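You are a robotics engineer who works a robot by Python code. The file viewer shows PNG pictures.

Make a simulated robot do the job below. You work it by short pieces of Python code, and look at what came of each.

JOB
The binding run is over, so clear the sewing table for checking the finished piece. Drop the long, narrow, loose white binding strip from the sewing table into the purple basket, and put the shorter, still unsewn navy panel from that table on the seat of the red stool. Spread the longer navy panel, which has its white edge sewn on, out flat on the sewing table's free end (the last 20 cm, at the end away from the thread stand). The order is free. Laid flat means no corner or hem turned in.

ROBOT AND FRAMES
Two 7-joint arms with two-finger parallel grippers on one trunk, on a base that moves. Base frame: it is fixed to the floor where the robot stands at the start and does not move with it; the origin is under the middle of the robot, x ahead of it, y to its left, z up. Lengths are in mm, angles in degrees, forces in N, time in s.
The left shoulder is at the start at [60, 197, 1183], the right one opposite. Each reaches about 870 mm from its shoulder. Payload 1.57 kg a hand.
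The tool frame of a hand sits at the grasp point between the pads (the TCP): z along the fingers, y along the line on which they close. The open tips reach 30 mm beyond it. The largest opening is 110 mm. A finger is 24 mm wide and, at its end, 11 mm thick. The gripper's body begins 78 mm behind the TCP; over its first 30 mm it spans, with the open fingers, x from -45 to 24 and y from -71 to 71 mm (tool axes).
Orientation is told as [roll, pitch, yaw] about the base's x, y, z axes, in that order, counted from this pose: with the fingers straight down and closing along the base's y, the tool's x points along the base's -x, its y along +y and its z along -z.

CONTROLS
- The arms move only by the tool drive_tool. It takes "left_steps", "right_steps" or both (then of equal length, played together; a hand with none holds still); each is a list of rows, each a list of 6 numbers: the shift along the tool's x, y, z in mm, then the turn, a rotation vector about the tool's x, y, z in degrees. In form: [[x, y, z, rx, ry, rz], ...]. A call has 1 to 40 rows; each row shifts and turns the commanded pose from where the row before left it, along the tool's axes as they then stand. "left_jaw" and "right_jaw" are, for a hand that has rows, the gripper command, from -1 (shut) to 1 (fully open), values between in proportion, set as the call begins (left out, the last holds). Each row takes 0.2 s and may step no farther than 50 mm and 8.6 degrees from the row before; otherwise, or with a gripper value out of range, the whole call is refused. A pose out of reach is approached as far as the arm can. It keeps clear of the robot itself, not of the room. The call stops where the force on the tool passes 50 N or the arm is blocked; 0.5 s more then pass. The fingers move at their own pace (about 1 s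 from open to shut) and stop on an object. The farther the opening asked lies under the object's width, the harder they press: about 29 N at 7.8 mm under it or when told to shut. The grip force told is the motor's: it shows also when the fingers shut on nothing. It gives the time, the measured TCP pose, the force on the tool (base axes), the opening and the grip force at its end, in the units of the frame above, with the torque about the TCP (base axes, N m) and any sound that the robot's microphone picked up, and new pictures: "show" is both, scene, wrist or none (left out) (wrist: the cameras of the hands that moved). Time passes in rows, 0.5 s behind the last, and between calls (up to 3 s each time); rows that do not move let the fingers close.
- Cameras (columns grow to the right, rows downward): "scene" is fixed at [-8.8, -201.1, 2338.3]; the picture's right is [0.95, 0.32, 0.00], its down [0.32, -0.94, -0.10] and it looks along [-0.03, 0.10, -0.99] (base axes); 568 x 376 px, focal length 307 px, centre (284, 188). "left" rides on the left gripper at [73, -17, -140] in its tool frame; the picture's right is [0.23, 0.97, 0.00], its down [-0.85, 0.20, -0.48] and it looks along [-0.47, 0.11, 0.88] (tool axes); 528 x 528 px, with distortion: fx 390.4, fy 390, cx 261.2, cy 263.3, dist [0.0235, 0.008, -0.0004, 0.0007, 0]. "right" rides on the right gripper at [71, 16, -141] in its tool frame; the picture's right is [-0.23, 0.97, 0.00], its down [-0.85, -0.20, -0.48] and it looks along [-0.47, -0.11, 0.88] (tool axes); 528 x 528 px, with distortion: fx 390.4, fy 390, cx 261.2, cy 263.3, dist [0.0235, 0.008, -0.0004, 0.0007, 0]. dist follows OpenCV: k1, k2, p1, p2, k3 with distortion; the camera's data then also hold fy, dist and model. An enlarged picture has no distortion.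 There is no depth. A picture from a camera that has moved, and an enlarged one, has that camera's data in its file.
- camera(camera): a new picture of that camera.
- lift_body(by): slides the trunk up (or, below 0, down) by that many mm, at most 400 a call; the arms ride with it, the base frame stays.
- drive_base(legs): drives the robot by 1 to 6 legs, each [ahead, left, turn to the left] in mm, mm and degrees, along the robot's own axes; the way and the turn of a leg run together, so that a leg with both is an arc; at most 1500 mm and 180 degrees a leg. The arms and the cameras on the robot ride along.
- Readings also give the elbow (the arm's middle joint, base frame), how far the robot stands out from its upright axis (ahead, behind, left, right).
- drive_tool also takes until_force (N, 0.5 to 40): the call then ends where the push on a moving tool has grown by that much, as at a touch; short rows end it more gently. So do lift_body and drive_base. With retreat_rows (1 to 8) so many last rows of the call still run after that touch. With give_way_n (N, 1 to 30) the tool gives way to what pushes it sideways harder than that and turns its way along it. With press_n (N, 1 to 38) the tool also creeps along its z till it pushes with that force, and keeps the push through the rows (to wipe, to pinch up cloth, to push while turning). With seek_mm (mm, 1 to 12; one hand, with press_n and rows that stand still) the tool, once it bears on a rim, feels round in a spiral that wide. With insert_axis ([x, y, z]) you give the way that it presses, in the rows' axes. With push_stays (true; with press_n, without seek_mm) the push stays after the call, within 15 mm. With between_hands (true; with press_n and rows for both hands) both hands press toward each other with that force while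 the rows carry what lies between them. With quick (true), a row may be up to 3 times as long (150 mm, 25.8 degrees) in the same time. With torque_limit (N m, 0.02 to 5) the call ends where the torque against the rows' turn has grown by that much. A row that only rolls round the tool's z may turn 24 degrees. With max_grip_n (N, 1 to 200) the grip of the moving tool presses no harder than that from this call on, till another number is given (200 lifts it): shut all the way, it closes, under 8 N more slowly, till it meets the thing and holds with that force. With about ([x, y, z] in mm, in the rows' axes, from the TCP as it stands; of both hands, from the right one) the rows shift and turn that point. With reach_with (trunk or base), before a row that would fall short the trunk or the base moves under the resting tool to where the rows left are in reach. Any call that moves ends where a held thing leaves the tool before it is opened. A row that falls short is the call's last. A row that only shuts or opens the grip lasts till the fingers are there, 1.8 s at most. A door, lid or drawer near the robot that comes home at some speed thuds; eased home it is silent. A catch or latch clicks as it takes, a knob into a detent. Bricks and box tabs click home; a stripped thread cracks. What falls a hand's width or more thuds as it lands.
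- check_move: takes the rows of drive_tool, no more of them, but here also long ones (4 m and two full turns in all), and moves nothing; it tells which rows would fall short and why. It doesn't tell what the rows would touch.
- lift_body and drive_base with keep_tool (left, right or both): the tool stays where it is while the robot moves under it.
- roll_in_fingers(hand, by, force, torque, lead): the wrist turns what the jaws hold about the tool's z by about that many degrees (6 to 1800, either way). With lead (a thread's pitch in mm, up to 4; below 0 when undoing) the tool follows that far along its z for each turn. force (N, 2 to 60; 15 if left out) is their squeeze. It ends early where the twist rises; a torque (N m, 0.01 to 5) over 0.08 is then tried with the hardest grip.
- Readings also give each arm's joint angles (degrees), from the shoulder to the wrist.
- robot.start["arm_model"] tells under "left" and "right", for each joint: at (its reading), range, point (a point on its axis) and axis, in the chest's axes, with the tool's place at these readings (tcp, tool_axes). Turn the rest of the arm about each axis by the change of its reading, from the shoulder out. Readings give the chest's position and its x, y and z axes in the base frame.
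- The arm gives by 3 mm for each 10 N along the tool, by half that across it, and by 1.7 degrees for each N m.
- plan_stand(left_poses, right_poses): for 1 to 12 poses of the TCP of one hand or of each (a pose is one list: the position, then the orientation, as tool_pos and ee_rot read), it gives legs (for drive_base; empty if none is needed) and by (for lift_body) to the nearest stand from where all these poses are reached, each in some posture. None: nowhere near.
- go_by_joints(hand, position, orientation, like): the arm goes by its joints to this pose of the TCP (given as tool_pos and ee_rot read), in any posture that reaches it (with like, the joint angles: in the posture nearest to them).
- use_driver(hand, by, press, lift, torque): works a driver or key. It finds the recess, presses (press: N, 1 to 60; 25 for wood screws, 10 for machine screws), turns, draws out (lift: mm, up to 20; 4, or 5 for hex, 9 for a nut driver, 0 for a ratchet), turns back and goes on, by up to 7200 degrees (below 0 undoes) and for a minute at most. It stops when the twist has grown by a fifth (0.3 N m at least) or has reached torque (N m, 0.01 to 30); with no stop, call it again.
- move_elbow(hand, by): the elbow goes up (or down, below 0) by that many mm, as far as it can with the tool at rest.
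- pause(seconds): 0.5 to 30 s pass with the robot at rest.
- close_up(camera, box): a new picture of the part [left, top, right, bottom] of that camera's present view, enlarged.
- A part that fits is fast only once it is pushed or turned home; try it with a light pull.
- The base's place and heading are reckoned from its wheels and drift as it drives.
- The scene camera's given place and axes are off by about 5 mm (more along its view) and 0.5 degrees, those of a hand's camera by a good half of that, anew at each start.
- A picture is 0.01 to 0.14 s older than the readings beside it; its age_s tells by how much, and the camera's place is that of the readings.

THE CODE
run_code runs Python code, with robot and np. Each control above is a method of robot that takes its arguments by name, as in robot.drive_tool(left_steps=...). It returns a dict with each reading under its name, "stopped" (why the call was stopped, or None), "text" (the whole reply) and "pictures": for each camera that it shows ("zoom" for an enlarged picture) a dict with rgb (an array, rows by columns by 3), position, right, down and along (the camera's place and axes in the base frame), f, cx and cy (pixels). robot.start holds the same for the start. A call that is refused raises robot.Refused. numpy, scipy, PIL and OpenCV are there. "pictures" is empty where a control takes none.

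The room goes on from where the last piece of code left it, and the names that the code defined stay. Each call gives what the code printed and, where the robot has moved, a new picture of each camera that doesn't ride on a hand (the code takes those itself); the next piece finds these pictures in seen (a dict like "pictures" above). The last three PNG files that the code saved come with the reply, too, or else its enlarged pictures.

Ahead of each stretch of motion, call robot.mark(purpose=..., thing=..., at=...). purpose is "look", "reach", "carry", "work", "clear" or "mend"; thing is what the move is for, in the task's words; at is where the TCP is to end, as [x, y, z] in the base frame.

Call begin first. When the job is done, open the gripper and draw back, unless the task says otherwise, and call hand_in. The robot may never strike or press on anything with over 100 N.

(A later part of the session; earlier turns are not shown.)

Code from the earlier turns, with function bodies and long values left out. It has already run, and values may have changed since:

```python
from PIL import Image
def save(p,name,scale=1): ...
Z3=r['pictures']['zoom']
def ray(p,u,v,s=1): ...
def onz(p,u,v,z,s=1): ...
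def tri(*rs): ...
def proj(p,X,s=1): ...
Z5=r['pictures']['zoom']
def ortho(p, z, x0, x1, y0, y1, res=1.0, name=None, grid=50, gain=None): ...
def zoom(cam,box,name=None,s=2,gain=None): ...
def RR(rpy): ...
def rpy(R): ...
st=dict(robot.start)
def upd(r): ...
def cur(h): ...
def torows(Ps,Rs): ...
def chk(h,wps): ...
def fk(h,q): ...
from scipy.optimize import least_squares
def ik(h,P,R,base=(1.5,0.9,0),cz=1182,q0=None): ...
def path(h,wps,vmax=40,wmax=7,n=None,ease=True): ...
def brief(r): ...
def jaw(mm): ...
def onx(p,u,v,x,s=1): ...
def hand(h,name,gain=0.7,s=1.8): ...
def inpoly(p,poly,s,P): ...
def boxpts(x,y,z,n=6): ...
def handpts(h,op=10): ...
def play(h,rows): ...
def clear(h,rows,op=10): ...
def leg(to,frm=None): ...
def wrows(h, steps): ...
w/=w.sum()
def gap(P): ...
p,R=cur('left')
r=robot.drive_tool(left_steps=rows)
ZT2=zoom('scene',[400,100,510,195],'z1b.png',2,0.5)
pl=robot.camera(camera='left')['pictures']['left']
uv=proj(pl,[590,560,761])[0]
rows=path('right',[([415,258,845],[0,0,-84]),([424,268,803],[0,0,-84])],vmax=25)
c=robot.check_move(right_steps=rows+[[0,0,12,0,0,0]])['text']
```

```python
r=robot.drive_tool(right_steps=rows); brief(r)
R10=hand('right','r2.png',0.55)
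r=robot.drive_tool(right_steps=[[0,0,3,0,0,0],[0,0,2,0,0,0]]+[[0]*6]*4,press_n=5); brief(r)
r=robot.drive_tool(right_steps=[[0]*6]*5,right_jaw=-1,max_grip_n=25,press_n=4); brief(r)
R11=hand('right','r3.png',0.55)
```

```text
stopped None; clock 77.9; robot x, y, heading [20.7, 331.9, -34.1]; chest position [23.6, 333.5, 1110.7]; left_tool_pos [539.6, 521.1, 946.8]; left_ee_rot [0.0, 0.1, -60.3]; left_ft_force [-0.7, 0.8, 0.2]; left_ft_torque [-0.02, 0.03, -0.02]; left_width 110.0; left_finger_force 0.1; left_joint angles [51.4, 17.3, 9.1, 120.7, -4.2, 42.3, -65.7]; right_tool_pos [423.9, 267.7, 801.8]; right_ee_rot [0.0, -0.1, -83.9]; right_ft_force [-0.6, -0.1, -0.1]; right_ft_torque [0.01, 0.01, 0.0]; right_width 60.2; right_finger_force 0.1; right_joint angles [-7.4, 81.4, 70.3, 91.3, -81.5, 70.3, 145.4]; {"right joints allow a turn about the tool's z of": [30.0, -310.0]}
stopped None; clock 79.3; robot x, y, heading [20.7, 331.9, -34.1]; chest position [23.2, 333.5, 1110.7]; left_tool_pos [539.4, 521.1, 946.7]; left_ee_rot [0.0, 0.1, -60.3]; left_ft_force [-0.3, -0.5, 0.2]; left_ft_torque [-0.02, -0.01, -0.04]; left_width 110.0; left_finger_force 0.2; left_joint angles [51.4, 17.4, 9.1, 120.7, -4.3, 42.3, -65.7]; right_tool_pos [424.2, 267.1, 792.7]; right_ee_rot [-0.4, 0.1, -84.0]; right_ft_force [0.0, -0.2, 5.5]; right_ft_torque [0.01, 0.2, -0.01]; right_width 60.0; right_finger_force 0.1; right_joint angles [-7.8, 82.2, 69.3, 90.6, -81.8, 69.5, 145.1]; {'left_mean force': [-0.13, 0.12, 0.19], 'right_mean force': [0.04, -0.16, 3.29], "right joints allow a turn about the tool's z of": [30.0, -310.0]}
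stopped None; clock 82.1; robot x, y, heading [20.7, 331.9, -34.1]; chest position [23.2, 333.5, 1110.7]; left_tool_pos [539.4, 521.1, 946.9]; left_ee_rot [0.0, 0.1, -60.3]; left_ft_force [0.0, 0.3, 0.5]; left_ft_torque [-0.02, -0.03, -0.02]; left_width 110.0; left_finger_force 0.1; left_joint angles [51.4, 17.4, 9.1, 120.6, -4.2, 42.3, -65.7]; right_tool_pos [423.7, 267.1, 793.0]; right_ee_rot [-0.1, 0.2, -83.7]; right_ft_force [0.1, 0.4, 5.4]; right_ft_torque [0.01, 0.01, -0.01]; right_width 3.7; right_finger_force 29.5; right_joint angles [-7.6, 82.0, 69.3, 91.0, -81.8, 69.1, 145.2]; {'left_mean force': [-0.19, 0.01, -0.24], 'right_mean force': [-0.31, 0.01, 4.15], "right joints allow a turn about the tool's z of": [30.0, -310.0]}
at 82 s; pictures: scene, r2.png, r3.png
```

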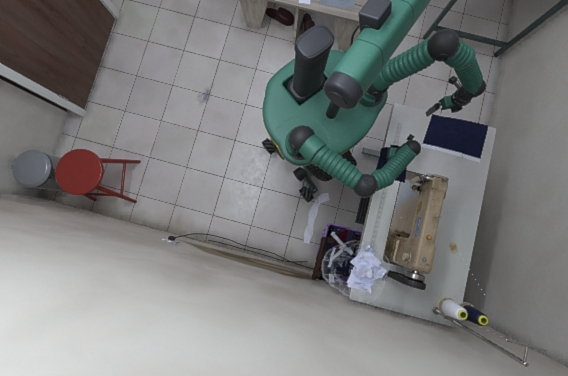

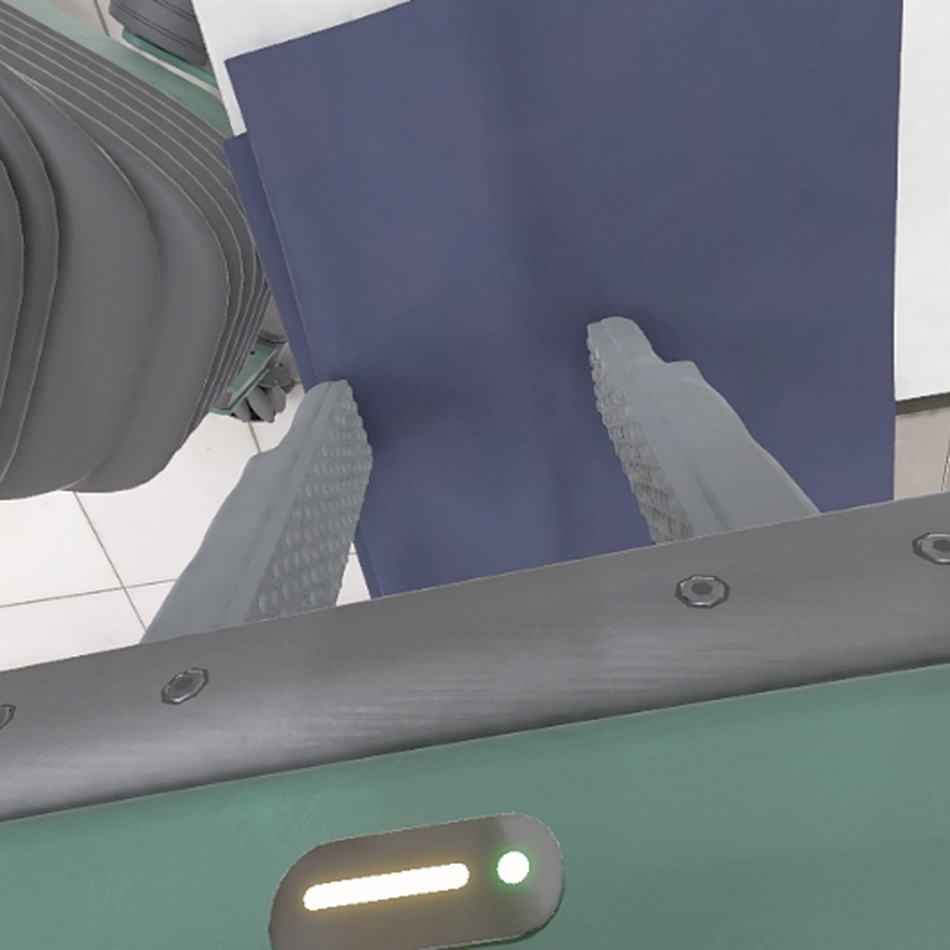

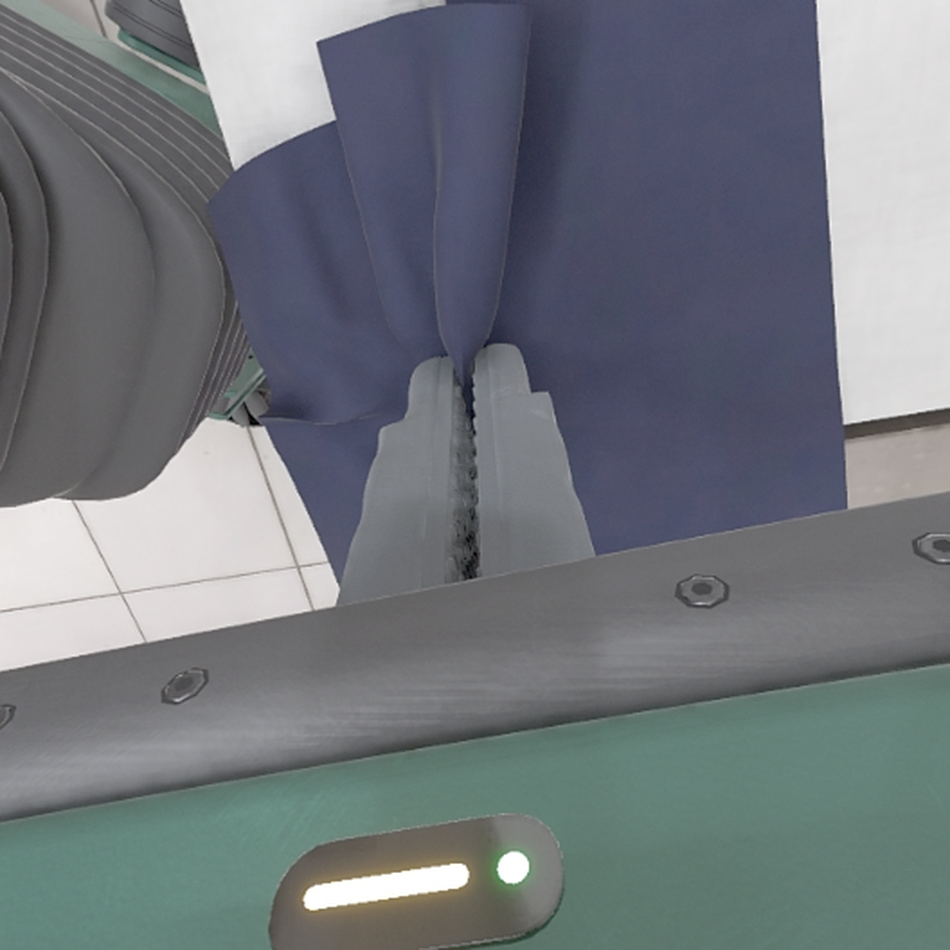

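```python
rows=path('right',[([420,266,850],[0,0,-84]),([385,250,960],[0,0,-84])],vmax=25)
c=robot.check_move(right_steps=rows)['text'];print(len(rows),c)
if c.startswith('every'):
    robot.mark(purpose='carry',thing='shorter navy panel',at=[-1320,-328,490])
    r=robot.drive_tool(right_steps=rows); brief(r); print(r['right_elbow'],r['stands out'])
    R12=hand('right','r3.png',0.55); L17=hand('left','l3.png',0.55)
    zoom('scene',[345,110,465,210],'zs.png',2,0.55)
```

```text
9 every row is in reach
stopped None; clock 84.3; robot x, y, heading [20.7, 331.9, -34.1]; chest position [23.3, 333.3, 1111.3]; left_tool_pos [539.5, 521.1, 946.8]; left_ee_rot [0.0, 0.1, -60.3]; left_ft_force [0.1, -0.3, -0.9]; left_ft_torque [0.03, 0.03, -0.02]; left_width 110.0; left_finger_force 0.0; left_joint angles [51.4, 17.5, 9.1, 120.6, -4.3, 42.2, -65.7]; right_tool_pos [384.1, 249.9, 959.0]; right_ee_rot [0.1, -0.2, -84.5]; right_ft_force [0.8, -0.3, -0.7]; right_ft_torque [-0.04, 0.01, -0.03]; right_width 3.7; right_finger_force 28.8; right_joint angles [2.5, 64.9, 85.0, 101.7, -66.5, 80.7, 146.3]; {"right joints allow a turn about the tool's z of": [50.0, -320.0]}
[208.8, -5.1, 1239.8] [427.0, 318.0, 516.0, 297.0]
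at 85 s; pictures: scene, r3.png, l3.png, zs.png
```

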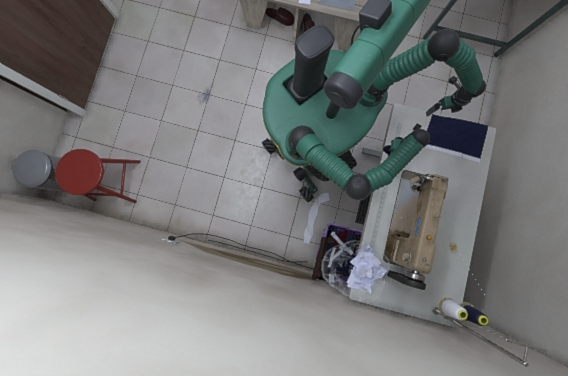

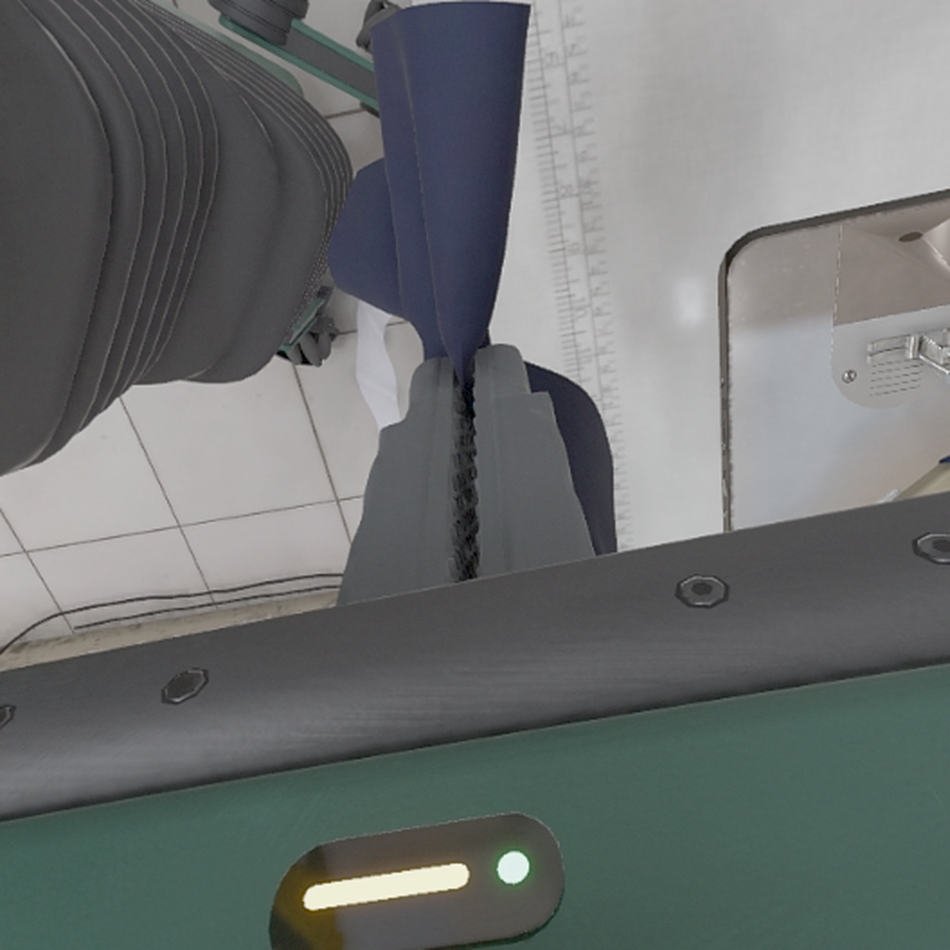

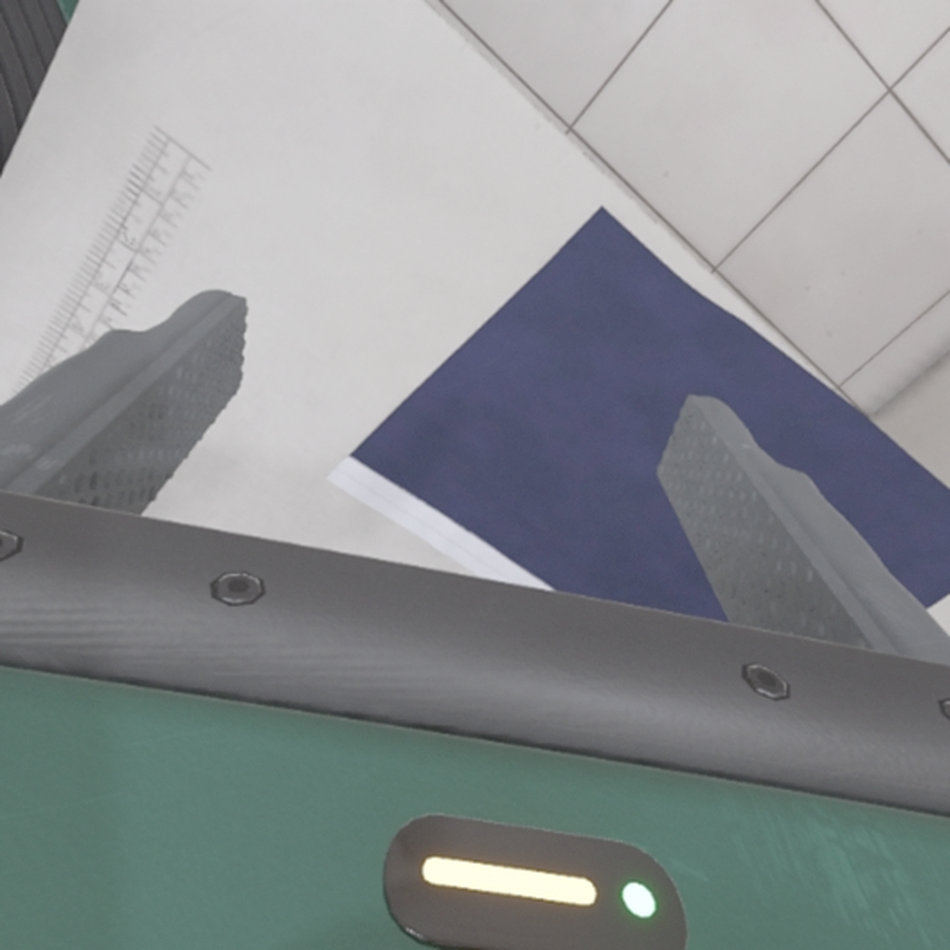

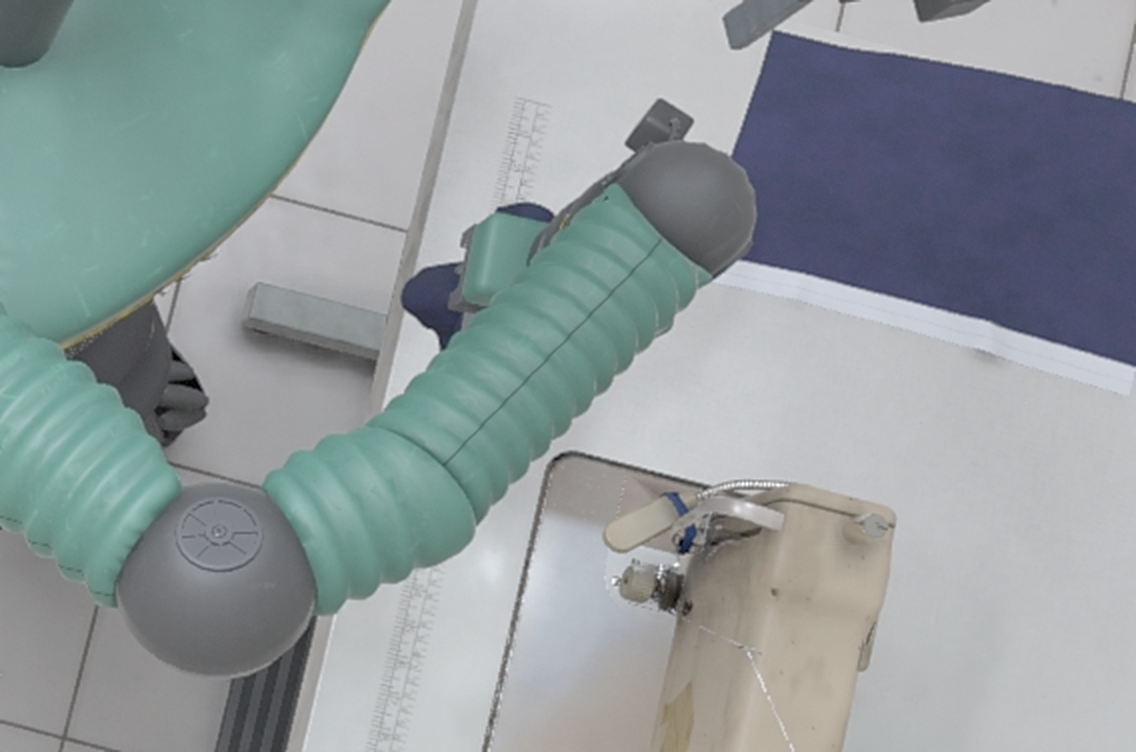

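```python
feet=np.array([onz(Z3,*uv,8,2) for uv in ((953,286),(926,558),(652,545))]); print(feet,(feet[0]+feet[2])/2)
for z in (430,445,460,475):
    e=np.array([onz(Z3,*uv,z,2) for uv in ((378,365),(700,345),(550,196),(540,508))]); print(z,e.mean(0),np.linalg.norm(e[0]-e[1]),np.linalg.norm(e[2]-e[3]))
def simlegs(tos):
    f=list(st['robot x, y, heading']);legs=[];tr=[]
    for t in tos:
        l=leg(t,f);legs.append(l);x,y,h=f
        for i in range(60):
            a=np.radians(h+l[2]/120);x+=(l[0]*np.cos(a)-l[1]*np.sin(a))/60;y+=(l[0]*np.sin(a)+l[1]*np.cos(a))/60;h+=l[2]/60;tr.append((x,y,h))
        f=list(t)
    return legs,np.array(tr)
def sweep(tr,pts):
    pts=np.array(pts,float);a=np.radians(tr[:,2])[:,None]
    return np.stack([tr[:,:1]+pts[:,0]*np.cos(a)-pts[:,1]*np.sin(a),tr[:,1:2]+pts[:,0]*np.sin(a)+pts[:,1]*np.cos(a)],-1).reshape(-1,2)
foot=[(x,y) for x in np.linspace(-290,285,12) for y in (-240,240)]+[(x,y) for y in np.linspace(-240,240,12) for x in (-290,285)]
for tos in ([(-450,430,-65),(-1056,168,-120)],[(-600,450,-85),(-1056,168,-120)],[(-500,380,-70),(-1090,190,-115)],[(-650,420,-80),(-1090,190,-115)]):
    legs,tr=simlegs(tos);F=sweep(tr,foot);Lh=sweep(tr,[(324,447)]);Rh=sweep(tr,[(347,136)])
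    dm=lambda A,p:round(np.linalg.norm(A-np.array(p)[:2],axis=1).min())
    print(legs,'stool',dm(F,feet[0]),'basket',dm(F,(250,-130)),'tablefoot',dm(F,(400,480)),'L-lamp',dm(Lh,(490,165)),'L-bag',dm(Lh,(300,-230)),'R-bag',dm(Rh,(300,-230)),'ymin',Lh[:,1].min().round())
```

```text
[[-1207.4  -138.7     8. ]
 [-1123.   -434.1     8. ]
 [-1417.1  -518.7     8. ]] [-1312.2  -328.7     8. ]
430 [-1325.3  -329.8   430. ] 295.52089939795803 290.40795879092707
445 [-1315.   -328.8   445. ] 293.1979871247468 288.12523627252637
460 [-1304.6  -327.7   460. ] 290.8750748515351 285.84251375412595
475 [-1294.3  -326.7   475. ] 288.5521625783238 283.5597912357253
[[-384.7, -298.1, -30.9], [299.6, -617.4, -55.0]] stool 56 basket 173 tablefoot 102 L-lamp 274 L-bag 484 R-bag 432 ymin -336.0
[[-430.4, -491.2, -50.9], [379.9, -390.2, -35.0]] stool 56 basket 175 tablefoot 107 L-lamp 218 L-bag 478 R-bag 391 ymin -336.0
[[-364.1, -387.3, -35.9], [221.2, -596.4, -45.0]] stool 63 basket 173 tablefoot 104 L-lamp 240 L-bag 500 R-bag 403 ymin -293.0
[[-450.7, -528.9, -45.9], [290.0, -412.6, -35.0]] stool 63 basket 175 tablefoot 107 L-lamp 232 L-bag 497 R-bag 394 ymin -293.0
at 85 s; pictures: none, as the robot has not moved
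```

```python
legs,tr=simlegs([(-500,390,-70),(-1078,210,-115)])
robot.mark(purpose='carry',thing='shorter navy panel',at=[-1313,-329,490])
r=robot.drive_base(legs=legs); brief(r)
R13=hand('right','r3.png',0.6); L18=hand('left','l3.png',0.6)
ZS=zoom('scene',[20,60,230,215],'zs.png',2,0.7)
p,R=cur('left'); print(proj(ZS,p+R.apply([[0,-60,30],[0,60,30]]),2)); p,R=cur('right'); print(proj(ZS,p+R.apply([[0,0,30]]),2))
```

```text
stopped None; clock 91.3; robot x, y, heading [-1071.2, 214.3, -115.0]; chest position [-1071.7, 211.7, 1111.1]; left_tool_pos [-803.7, -267.0, 947.5]; left_ee_rot [0.0, 0.1, -141.0]; left_ft_force [-0.2, 0.8, -0.1]; left_ft_torque [0.0, -0.01, -0.04]; left_width 110.0; left_finger_force 0.0; left_joint angles [51.5, 17.5, 9.1, 120.6, -4.3, 42.2, -65.8]; right_tool_pos [-1094.9, -158.6, 958.6]; right_ee_rot [0.1, -0.3, -165.0]; right_ft_force [1.0, 0.0, 0.3]; right_ft_torque [-0.01, -0.02, 0.1]; right_width 3.4; right_finger_force 28.7; right_joint angles [2.4, 65.0, 85.0, 101.6, -66.5, 80.7, 146.2]; {}
[[518.2 516.2]
 [554.8 632.2]]
[[292.8 371.7]]
at 92 s; pictures: scene, r3.png, l3.png, zs.png
```

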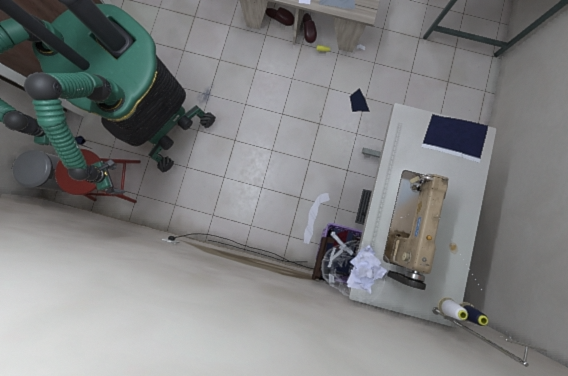

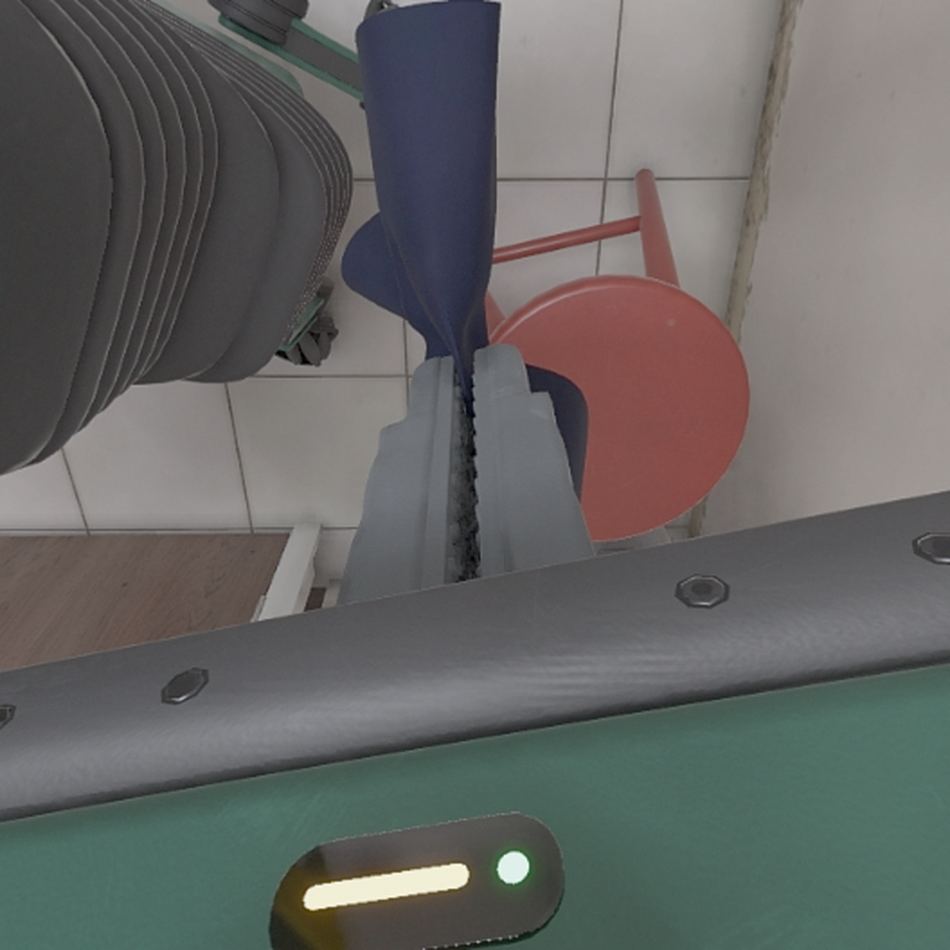

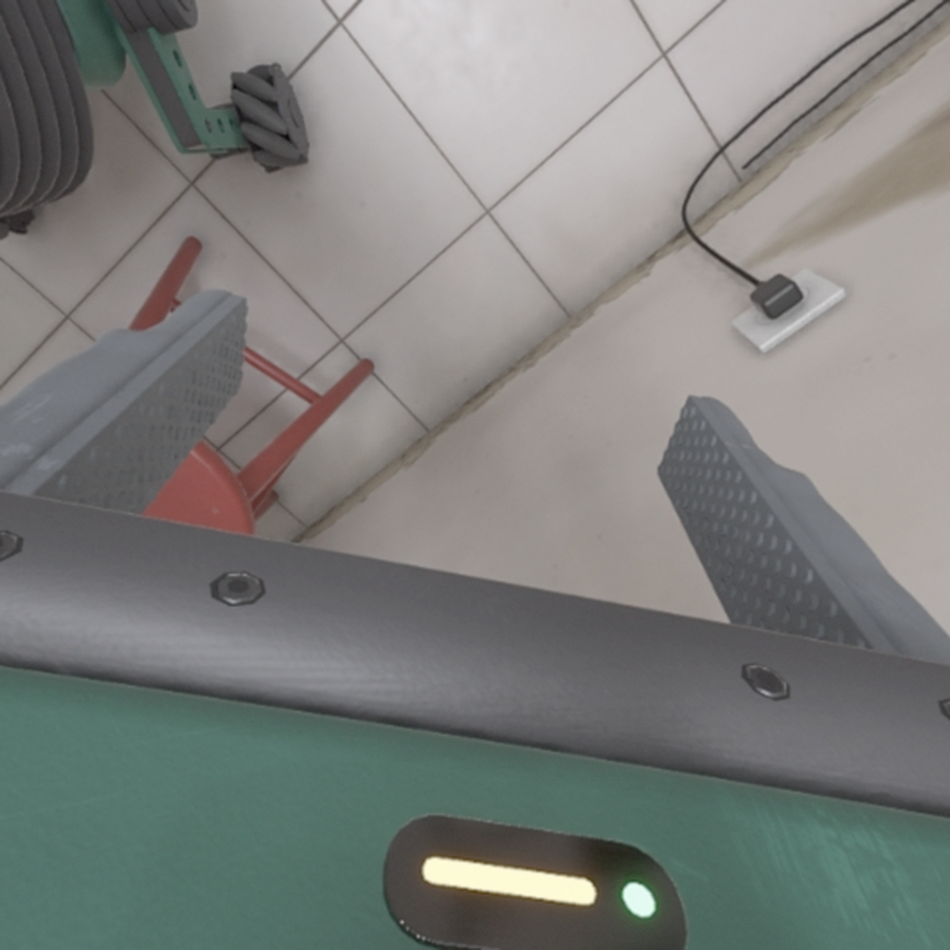

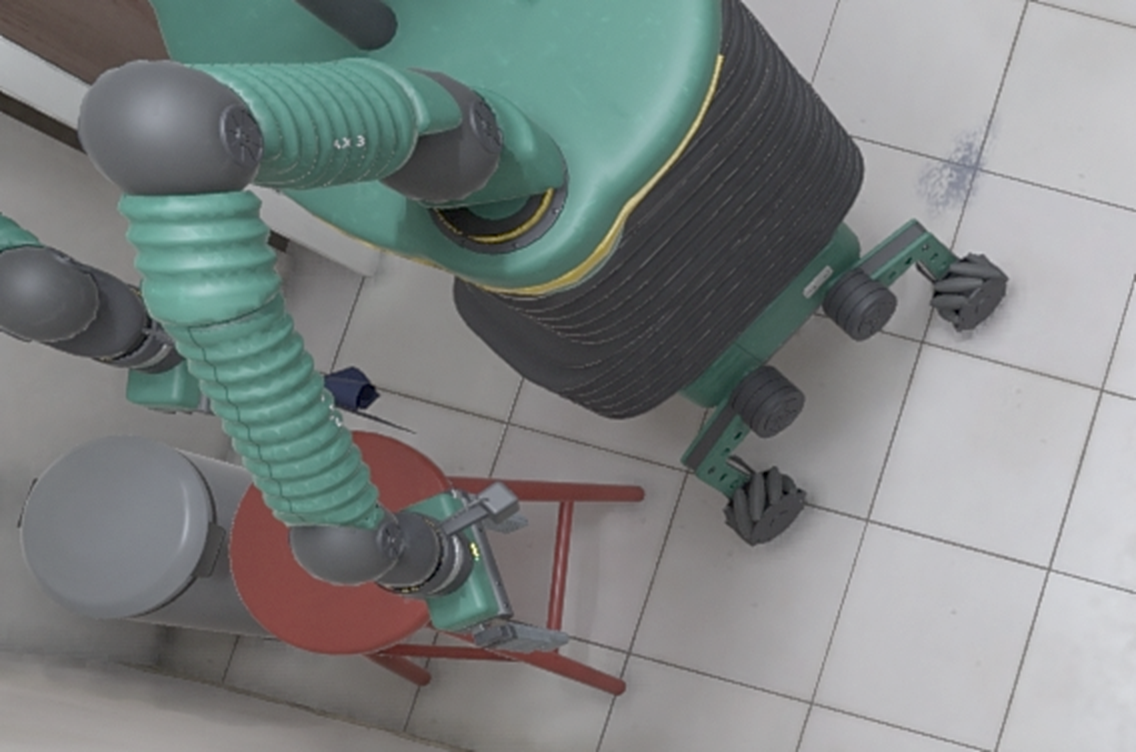

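```python
pts=np.array([onz(R13,*uv,442,1.8) for uv in ((497,331),(545,291),(610,275),(680,291),(730,335),(750,400),(735,465),(690,515),(610,540))])
s=least_squares(lambda c:np.linalg.norm(pts[:,:2]-c[:2],axis=1)-c[2],[-1313,-329,145]); print(s.x,s.fun); SEAT=s.x[:2]
print('foot',onz(R13,645,175,8,1.8),onz(L18,367,366,8,1.8),onz(L18,191,244,8,1.8))
print('spot',tri(ray(R13,671,323,1.8),ray(L18,216,510,1.8)),onz(Z3,627,437,448,2))
print('wall',onz(L18,570,315,0,1.8),onz(R13,720,380,0,1.8))
for z in (860,830,800,770): print(z,onz(ZS,417,433,z,2),onz(ZS,378,395,z,2))
zoom('scene',[45,115,115,165],'zs.png',2,0.6)
for dz in (150,250,300):
    print(dz,ik('right',[*SEAT,490],RR([0,0,-165]),(-1071.7,211.7,-115),1111-dz),ik('right',[*SEAT,640],RR([0,0,-165]),(-1071.7,211.7,-115),1111-dz))
```

```text
[-1321.2  -302.7   149.2] [-1.2  2.5  1.7 -1.3 -2.7 -1.7  2.5  4.  -3.7]
foot [-1127.2  -411.5     8. ] [-1127.2  -410.5     8. ] [-1206.1  -111.7     8. ]
spot (array([-1213.1,  -352.3,   444.7]), [1.1, 1.1]) [-1210.1  -375.1   448. ]
wall [-823.6 -544.1    0. ] [-1436.9  -586.      0. ]
860 [-1004.1  -174.8   860. ] [-1056.5  -151.2   860. ]
830 [-1024.3  -174.3   830. ] [-1077.8  -150.1   830. ]
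800 [-1044.5  -173.7   800. ] [-1099.1  -149.1   800. ]
770 [-1064.7  -173.2   770. ] [-1120.3  -148.1   770. ]
150 (array([  3.4, 103.2,  63.5,  49. , -82.6,  61.6,  96.9]), 0.1, array([-1390.7,   -34.9,   876.1]), array([-1321.4,  -302.7,   733. ])) (array([ 11.6,  86.2,  69.1,  68.1, -78.2,  72.3, 104. ]), 0.0, array([-1435. ,   -26.1,   970.1]), array([-1321.4,  -302.7,   883. ]))
250 (array([  9.7,  91.2,  66.3,  64.3, -80.3,  68.3, 103. ]), 0.0, array([-1426.4,   -30.4,   841.7]), array([-1321.4,  -302.7,   733. ])) (array([ 13.5,  77.7,  75.8,  70.2, -73.4,  81.3, 103.9]), 0.0, array([-1439.8,   -17. ,   919.8]), array([-1321.4,  -302.7,   883. ]))
300 (array([ 11.6,  86.2,  69.1,  68.1, -78.2,  72.3, 104. ]), 0.0, array([-1435. ,   -26.1,   820.1]), array([-1321.4,  -302.7,   733. ])) (array([ 13.5,  74. ,  79.2,  68.5, -71.1,  86.3, 102.9]), 0.0, array([-1436.3,   -13.3,   891.6]), array([-1321.4,  -302.7,   883. ]))
at 92 s; pictures: zs.png
```

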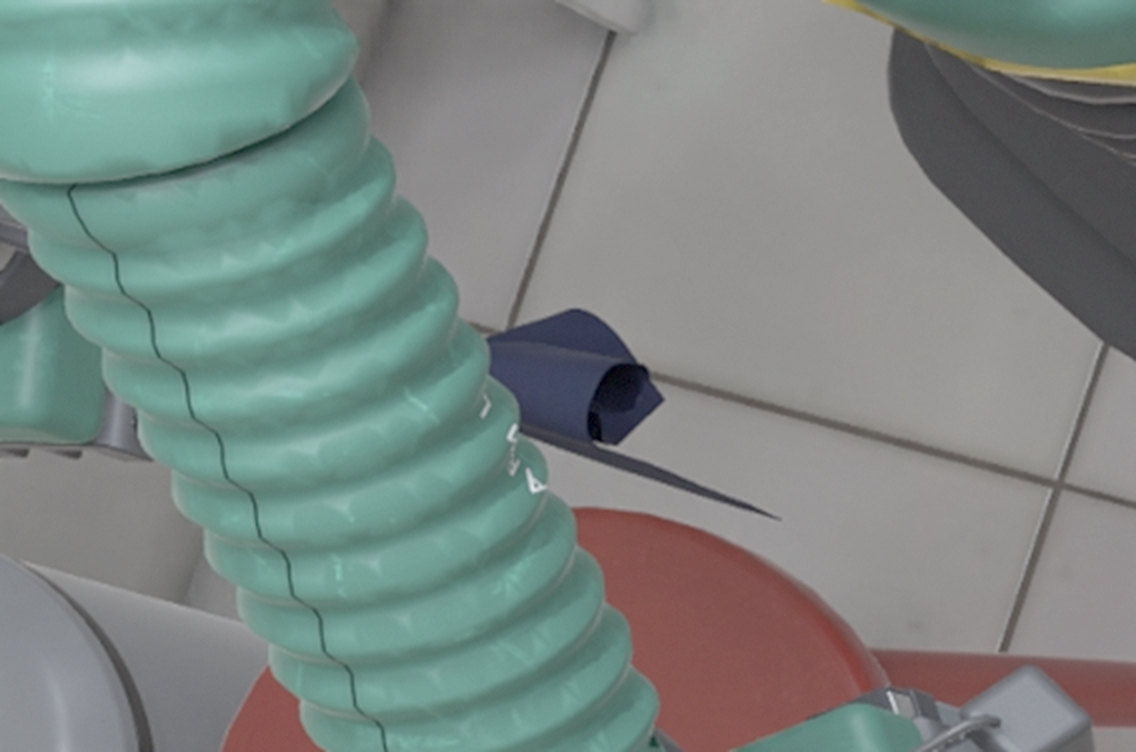

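```python
SEAT=np.array([-1317,-304.]);u=np.array([0.259,-0.966])
at=lambda s,z:[*(SEAT+s*u),z]
robot.mark(purpose='carry',thing='shorter navy panel',at=[float(x) for x in at(40,490)])
r=robot.lift_body(by=-200); brief(r)
o=[0,0,-165]
rows=path('right',[(at(-68,650),o),(at(-52,590),o),(at(-15,540),o),(at(40,490),o)],vmax=20)
c=robot.check_move(right_steps=rows)['text'];print(len(rows),c)
if c.startswith('every') and r['stopped'] is None:
    r=robot.drive_tool(right_steps=rows); brief(r)
R14=hand('right','r3.png',0.6)
ZS=zoom('scene',[30,130,140,210],'zs.png',2,0.6)
```

```text
stopped None; clock 95.1; robot x, y, heading [-1071.1, 214.2, -115.0]; chest position [-1072.3, 212.6, 910.4]; left_tool_pos [-804.1, -266.9, 746.3]; left_ee_rot [0.0, 0.1, -141.0]; left_ft_force [0.2, 0.5, -0.5]; left_ft_torque [0.01, 0.0, -0.02]; left_width 110.0; left_finger_force 0.1; left_joint angles [51.6, 17.5, 9.2, 120.5, -4.3, 42.3, -65.7]; right_tool_pos [-1095.5, -157.0, 759.1]; right_ee_rot [0.1, -0.3, -165.0]; right_ft_force [-0.2, 0.6, -0.1]; right_ft_torque [0.02, 0.01, 0.06]; right_width 3.4; right_finger_force 29.0; right_joint angles [2.6, 65.0, 85.2, 101.7, -66.6, 80.9, 146.2]; {}
26 every row is in reach
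stopped None; clock 101.3; robot x, y, heading [-1071.1, 214.2, -115.0]; chest position [-1072.7, 212.4, 910.4]; left_tool_pos [-804.2, -266.9, 746.0]; left_ee_rot [0.0, 0.1, -141.0]; left_ft_force [-0.2, 0.5, 0.6]; left_ft_torque [0.02, 0.02, -0.01]; left_width 110.0; left_finger_force 0.1; left_joint angles [51.7, 17.5, 9.2, 120.6, -4.3, 42.2, -65.8]; right_tool_pos [-1305.7, -342.8, 488.4]; right_ee_rot [0.1, -0.3, -165.0]; right_ft_force [0.1, -0.4, 0.7]; right_ft_torque [0.01, 0.0, 0.02]; right_width 3.4; right_finger_force 28.5; right_joint angles [-4.1, 101.1, 69.8, 37.1, -80.8, 68.8, 91.5]; {"right joints allow a turn about the tool's z of": [80.0, -260.0]}
at 101 s; pictures: scene, r3.png, zs.png
```

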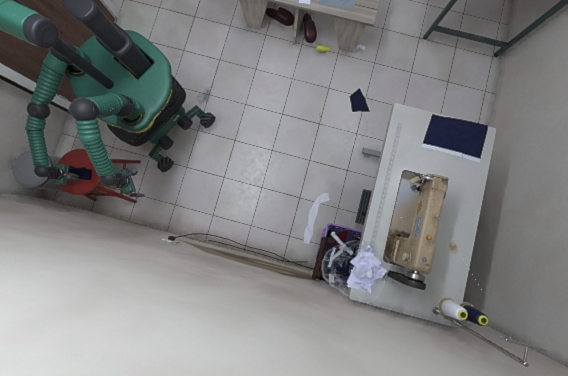

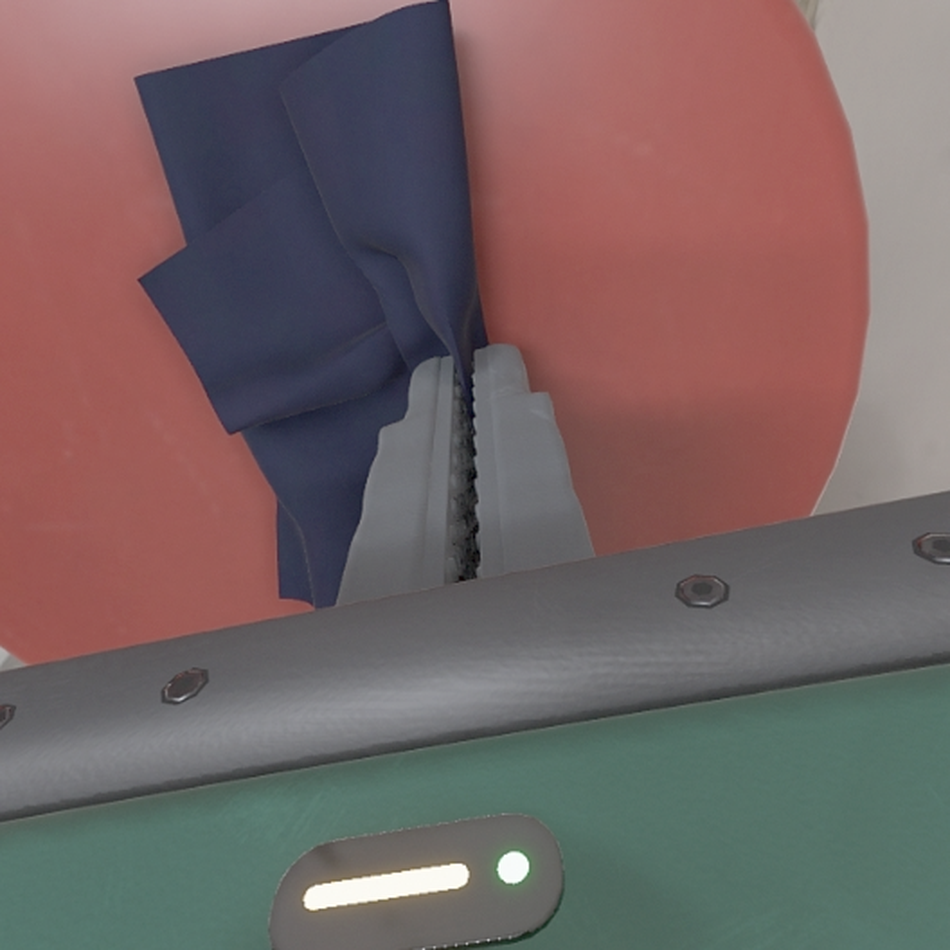

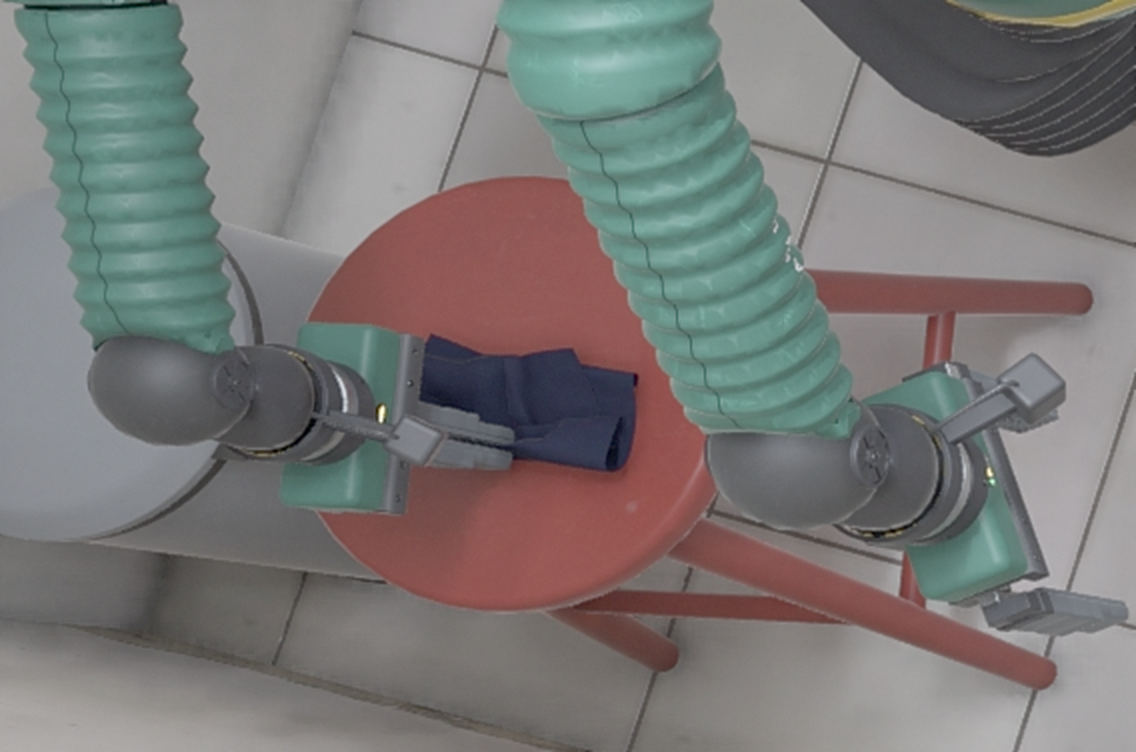

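```python
p,R=cur('right')
robot.mark(purpose='clear',thing='shorter navy panel',at=[-1290,-200,730])
rows=[[0]*6]*3+path('right',[(p+[0,0,60],R),([-1290,-200,730],o)],vmax=30)
c=robot.check_move(right_steps=rows)['text'];print(len(rows),c)
r=robot.drive_tool(right_steps=rows,right_jaw=1); brief(r)
R15=hand('right','r3.png',0.6)
a=zoom('scene',[30,130,140,210]);b=zoom('scene',[300,215,400,300])
Image.fromarray(np.vstack([a['rgb'],b['rgb']])).resize((852,1128),Image.LANCZOS).save('zs.png')
ZT3=zoom('scene',[370,90,520,215],'z1b.png',2,0.55)
```

```text
15 every row is in reach
stopped None; clock 105.7; robot x, y, heading [-1071.0, 214.3, -115.0]; chest position [-1072.4, 212.1, 910.4]; left_tool_pos [-804.2, -266.9, 745.9]; left_ee_rot [0.0, 0.1, -141.0]; left_ft_force [0.1, 0.0, -0.2]; left_ft_torque [0.0, -0.01, 0.0]; left_width 110.0; left_finger_force 0.0; left_joint angles [51.7, 17.7, 9.2, 120.4, -4.3, 42.2, -65.8]; right_tool_pos [-1291.9, -200.9, 733.5]; right_ee_rot [-0.1, 0.0, -165.2]; right_ft_force [0.2, -0.4, 0.4]; right_ft_torque [-0.01, -0.02, -0.01]; right_width 109.8; right_finger_force 0.1; right_joint angles [28.0, 69.6, 84.1, 101.3, -70.8, 80.6, 120.7]; {"right joints allow a turn about the tool's z of": [100.0, -290.0]}
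at 106 s; pictures: scene, r3.png, zs.png, z1b.png
```

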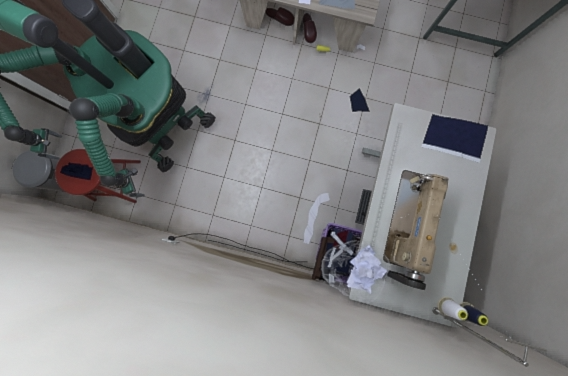

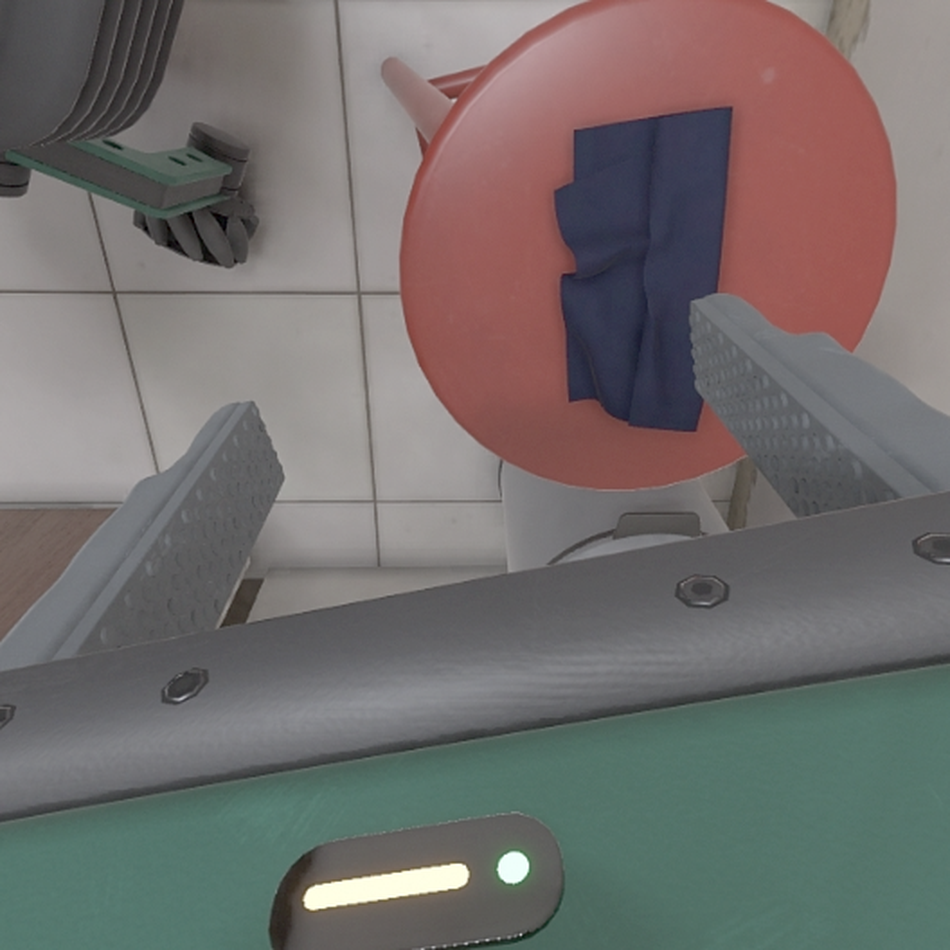

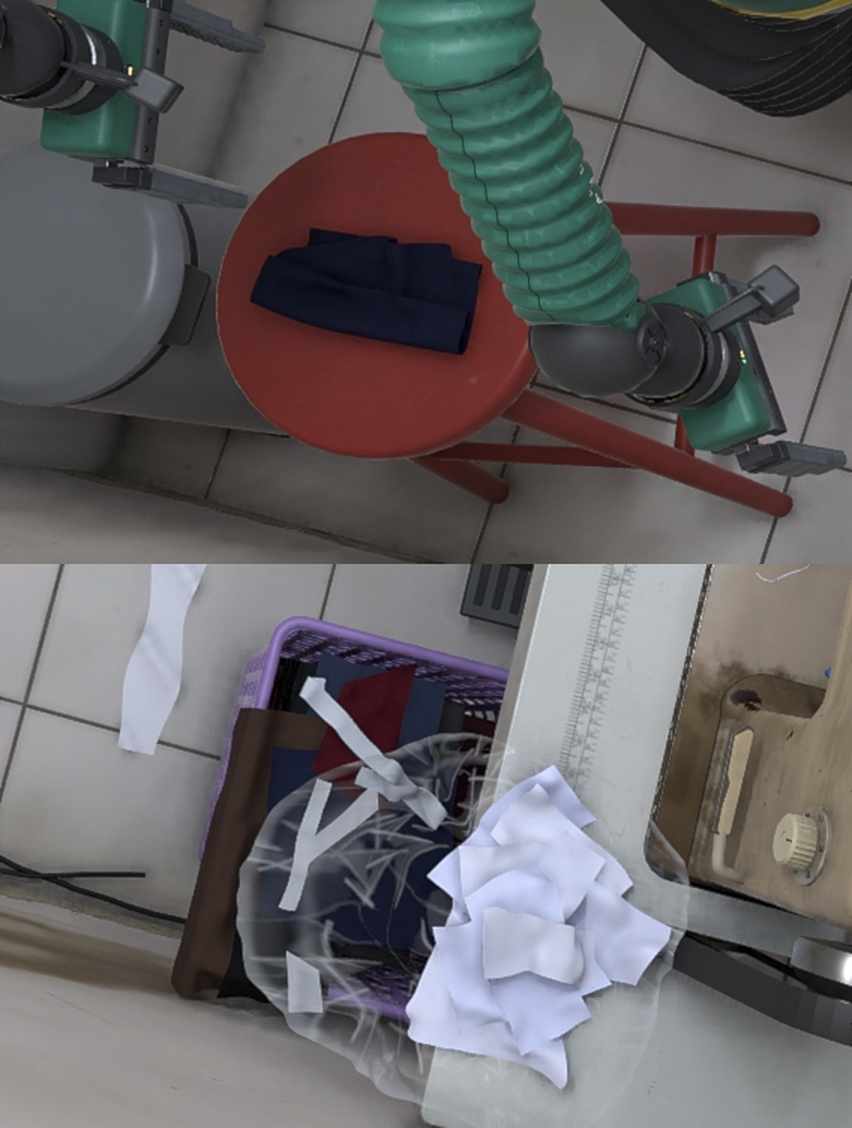

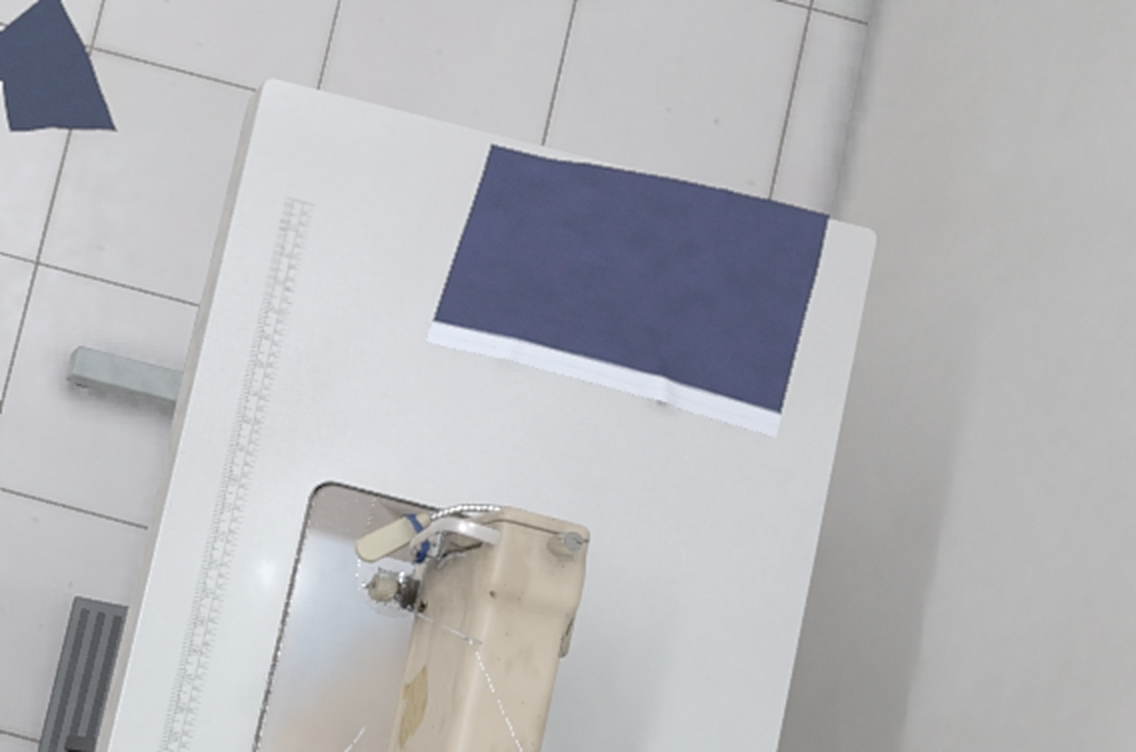

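```python
ZW=zoom('scene',[418,108,492,166],'zw.png',2)
ortho(ZW,760,530,880,370,640,0.35,'o1.png',grid=None)
```

```text
at 106 s; pictures: zw.png, o1.png
```

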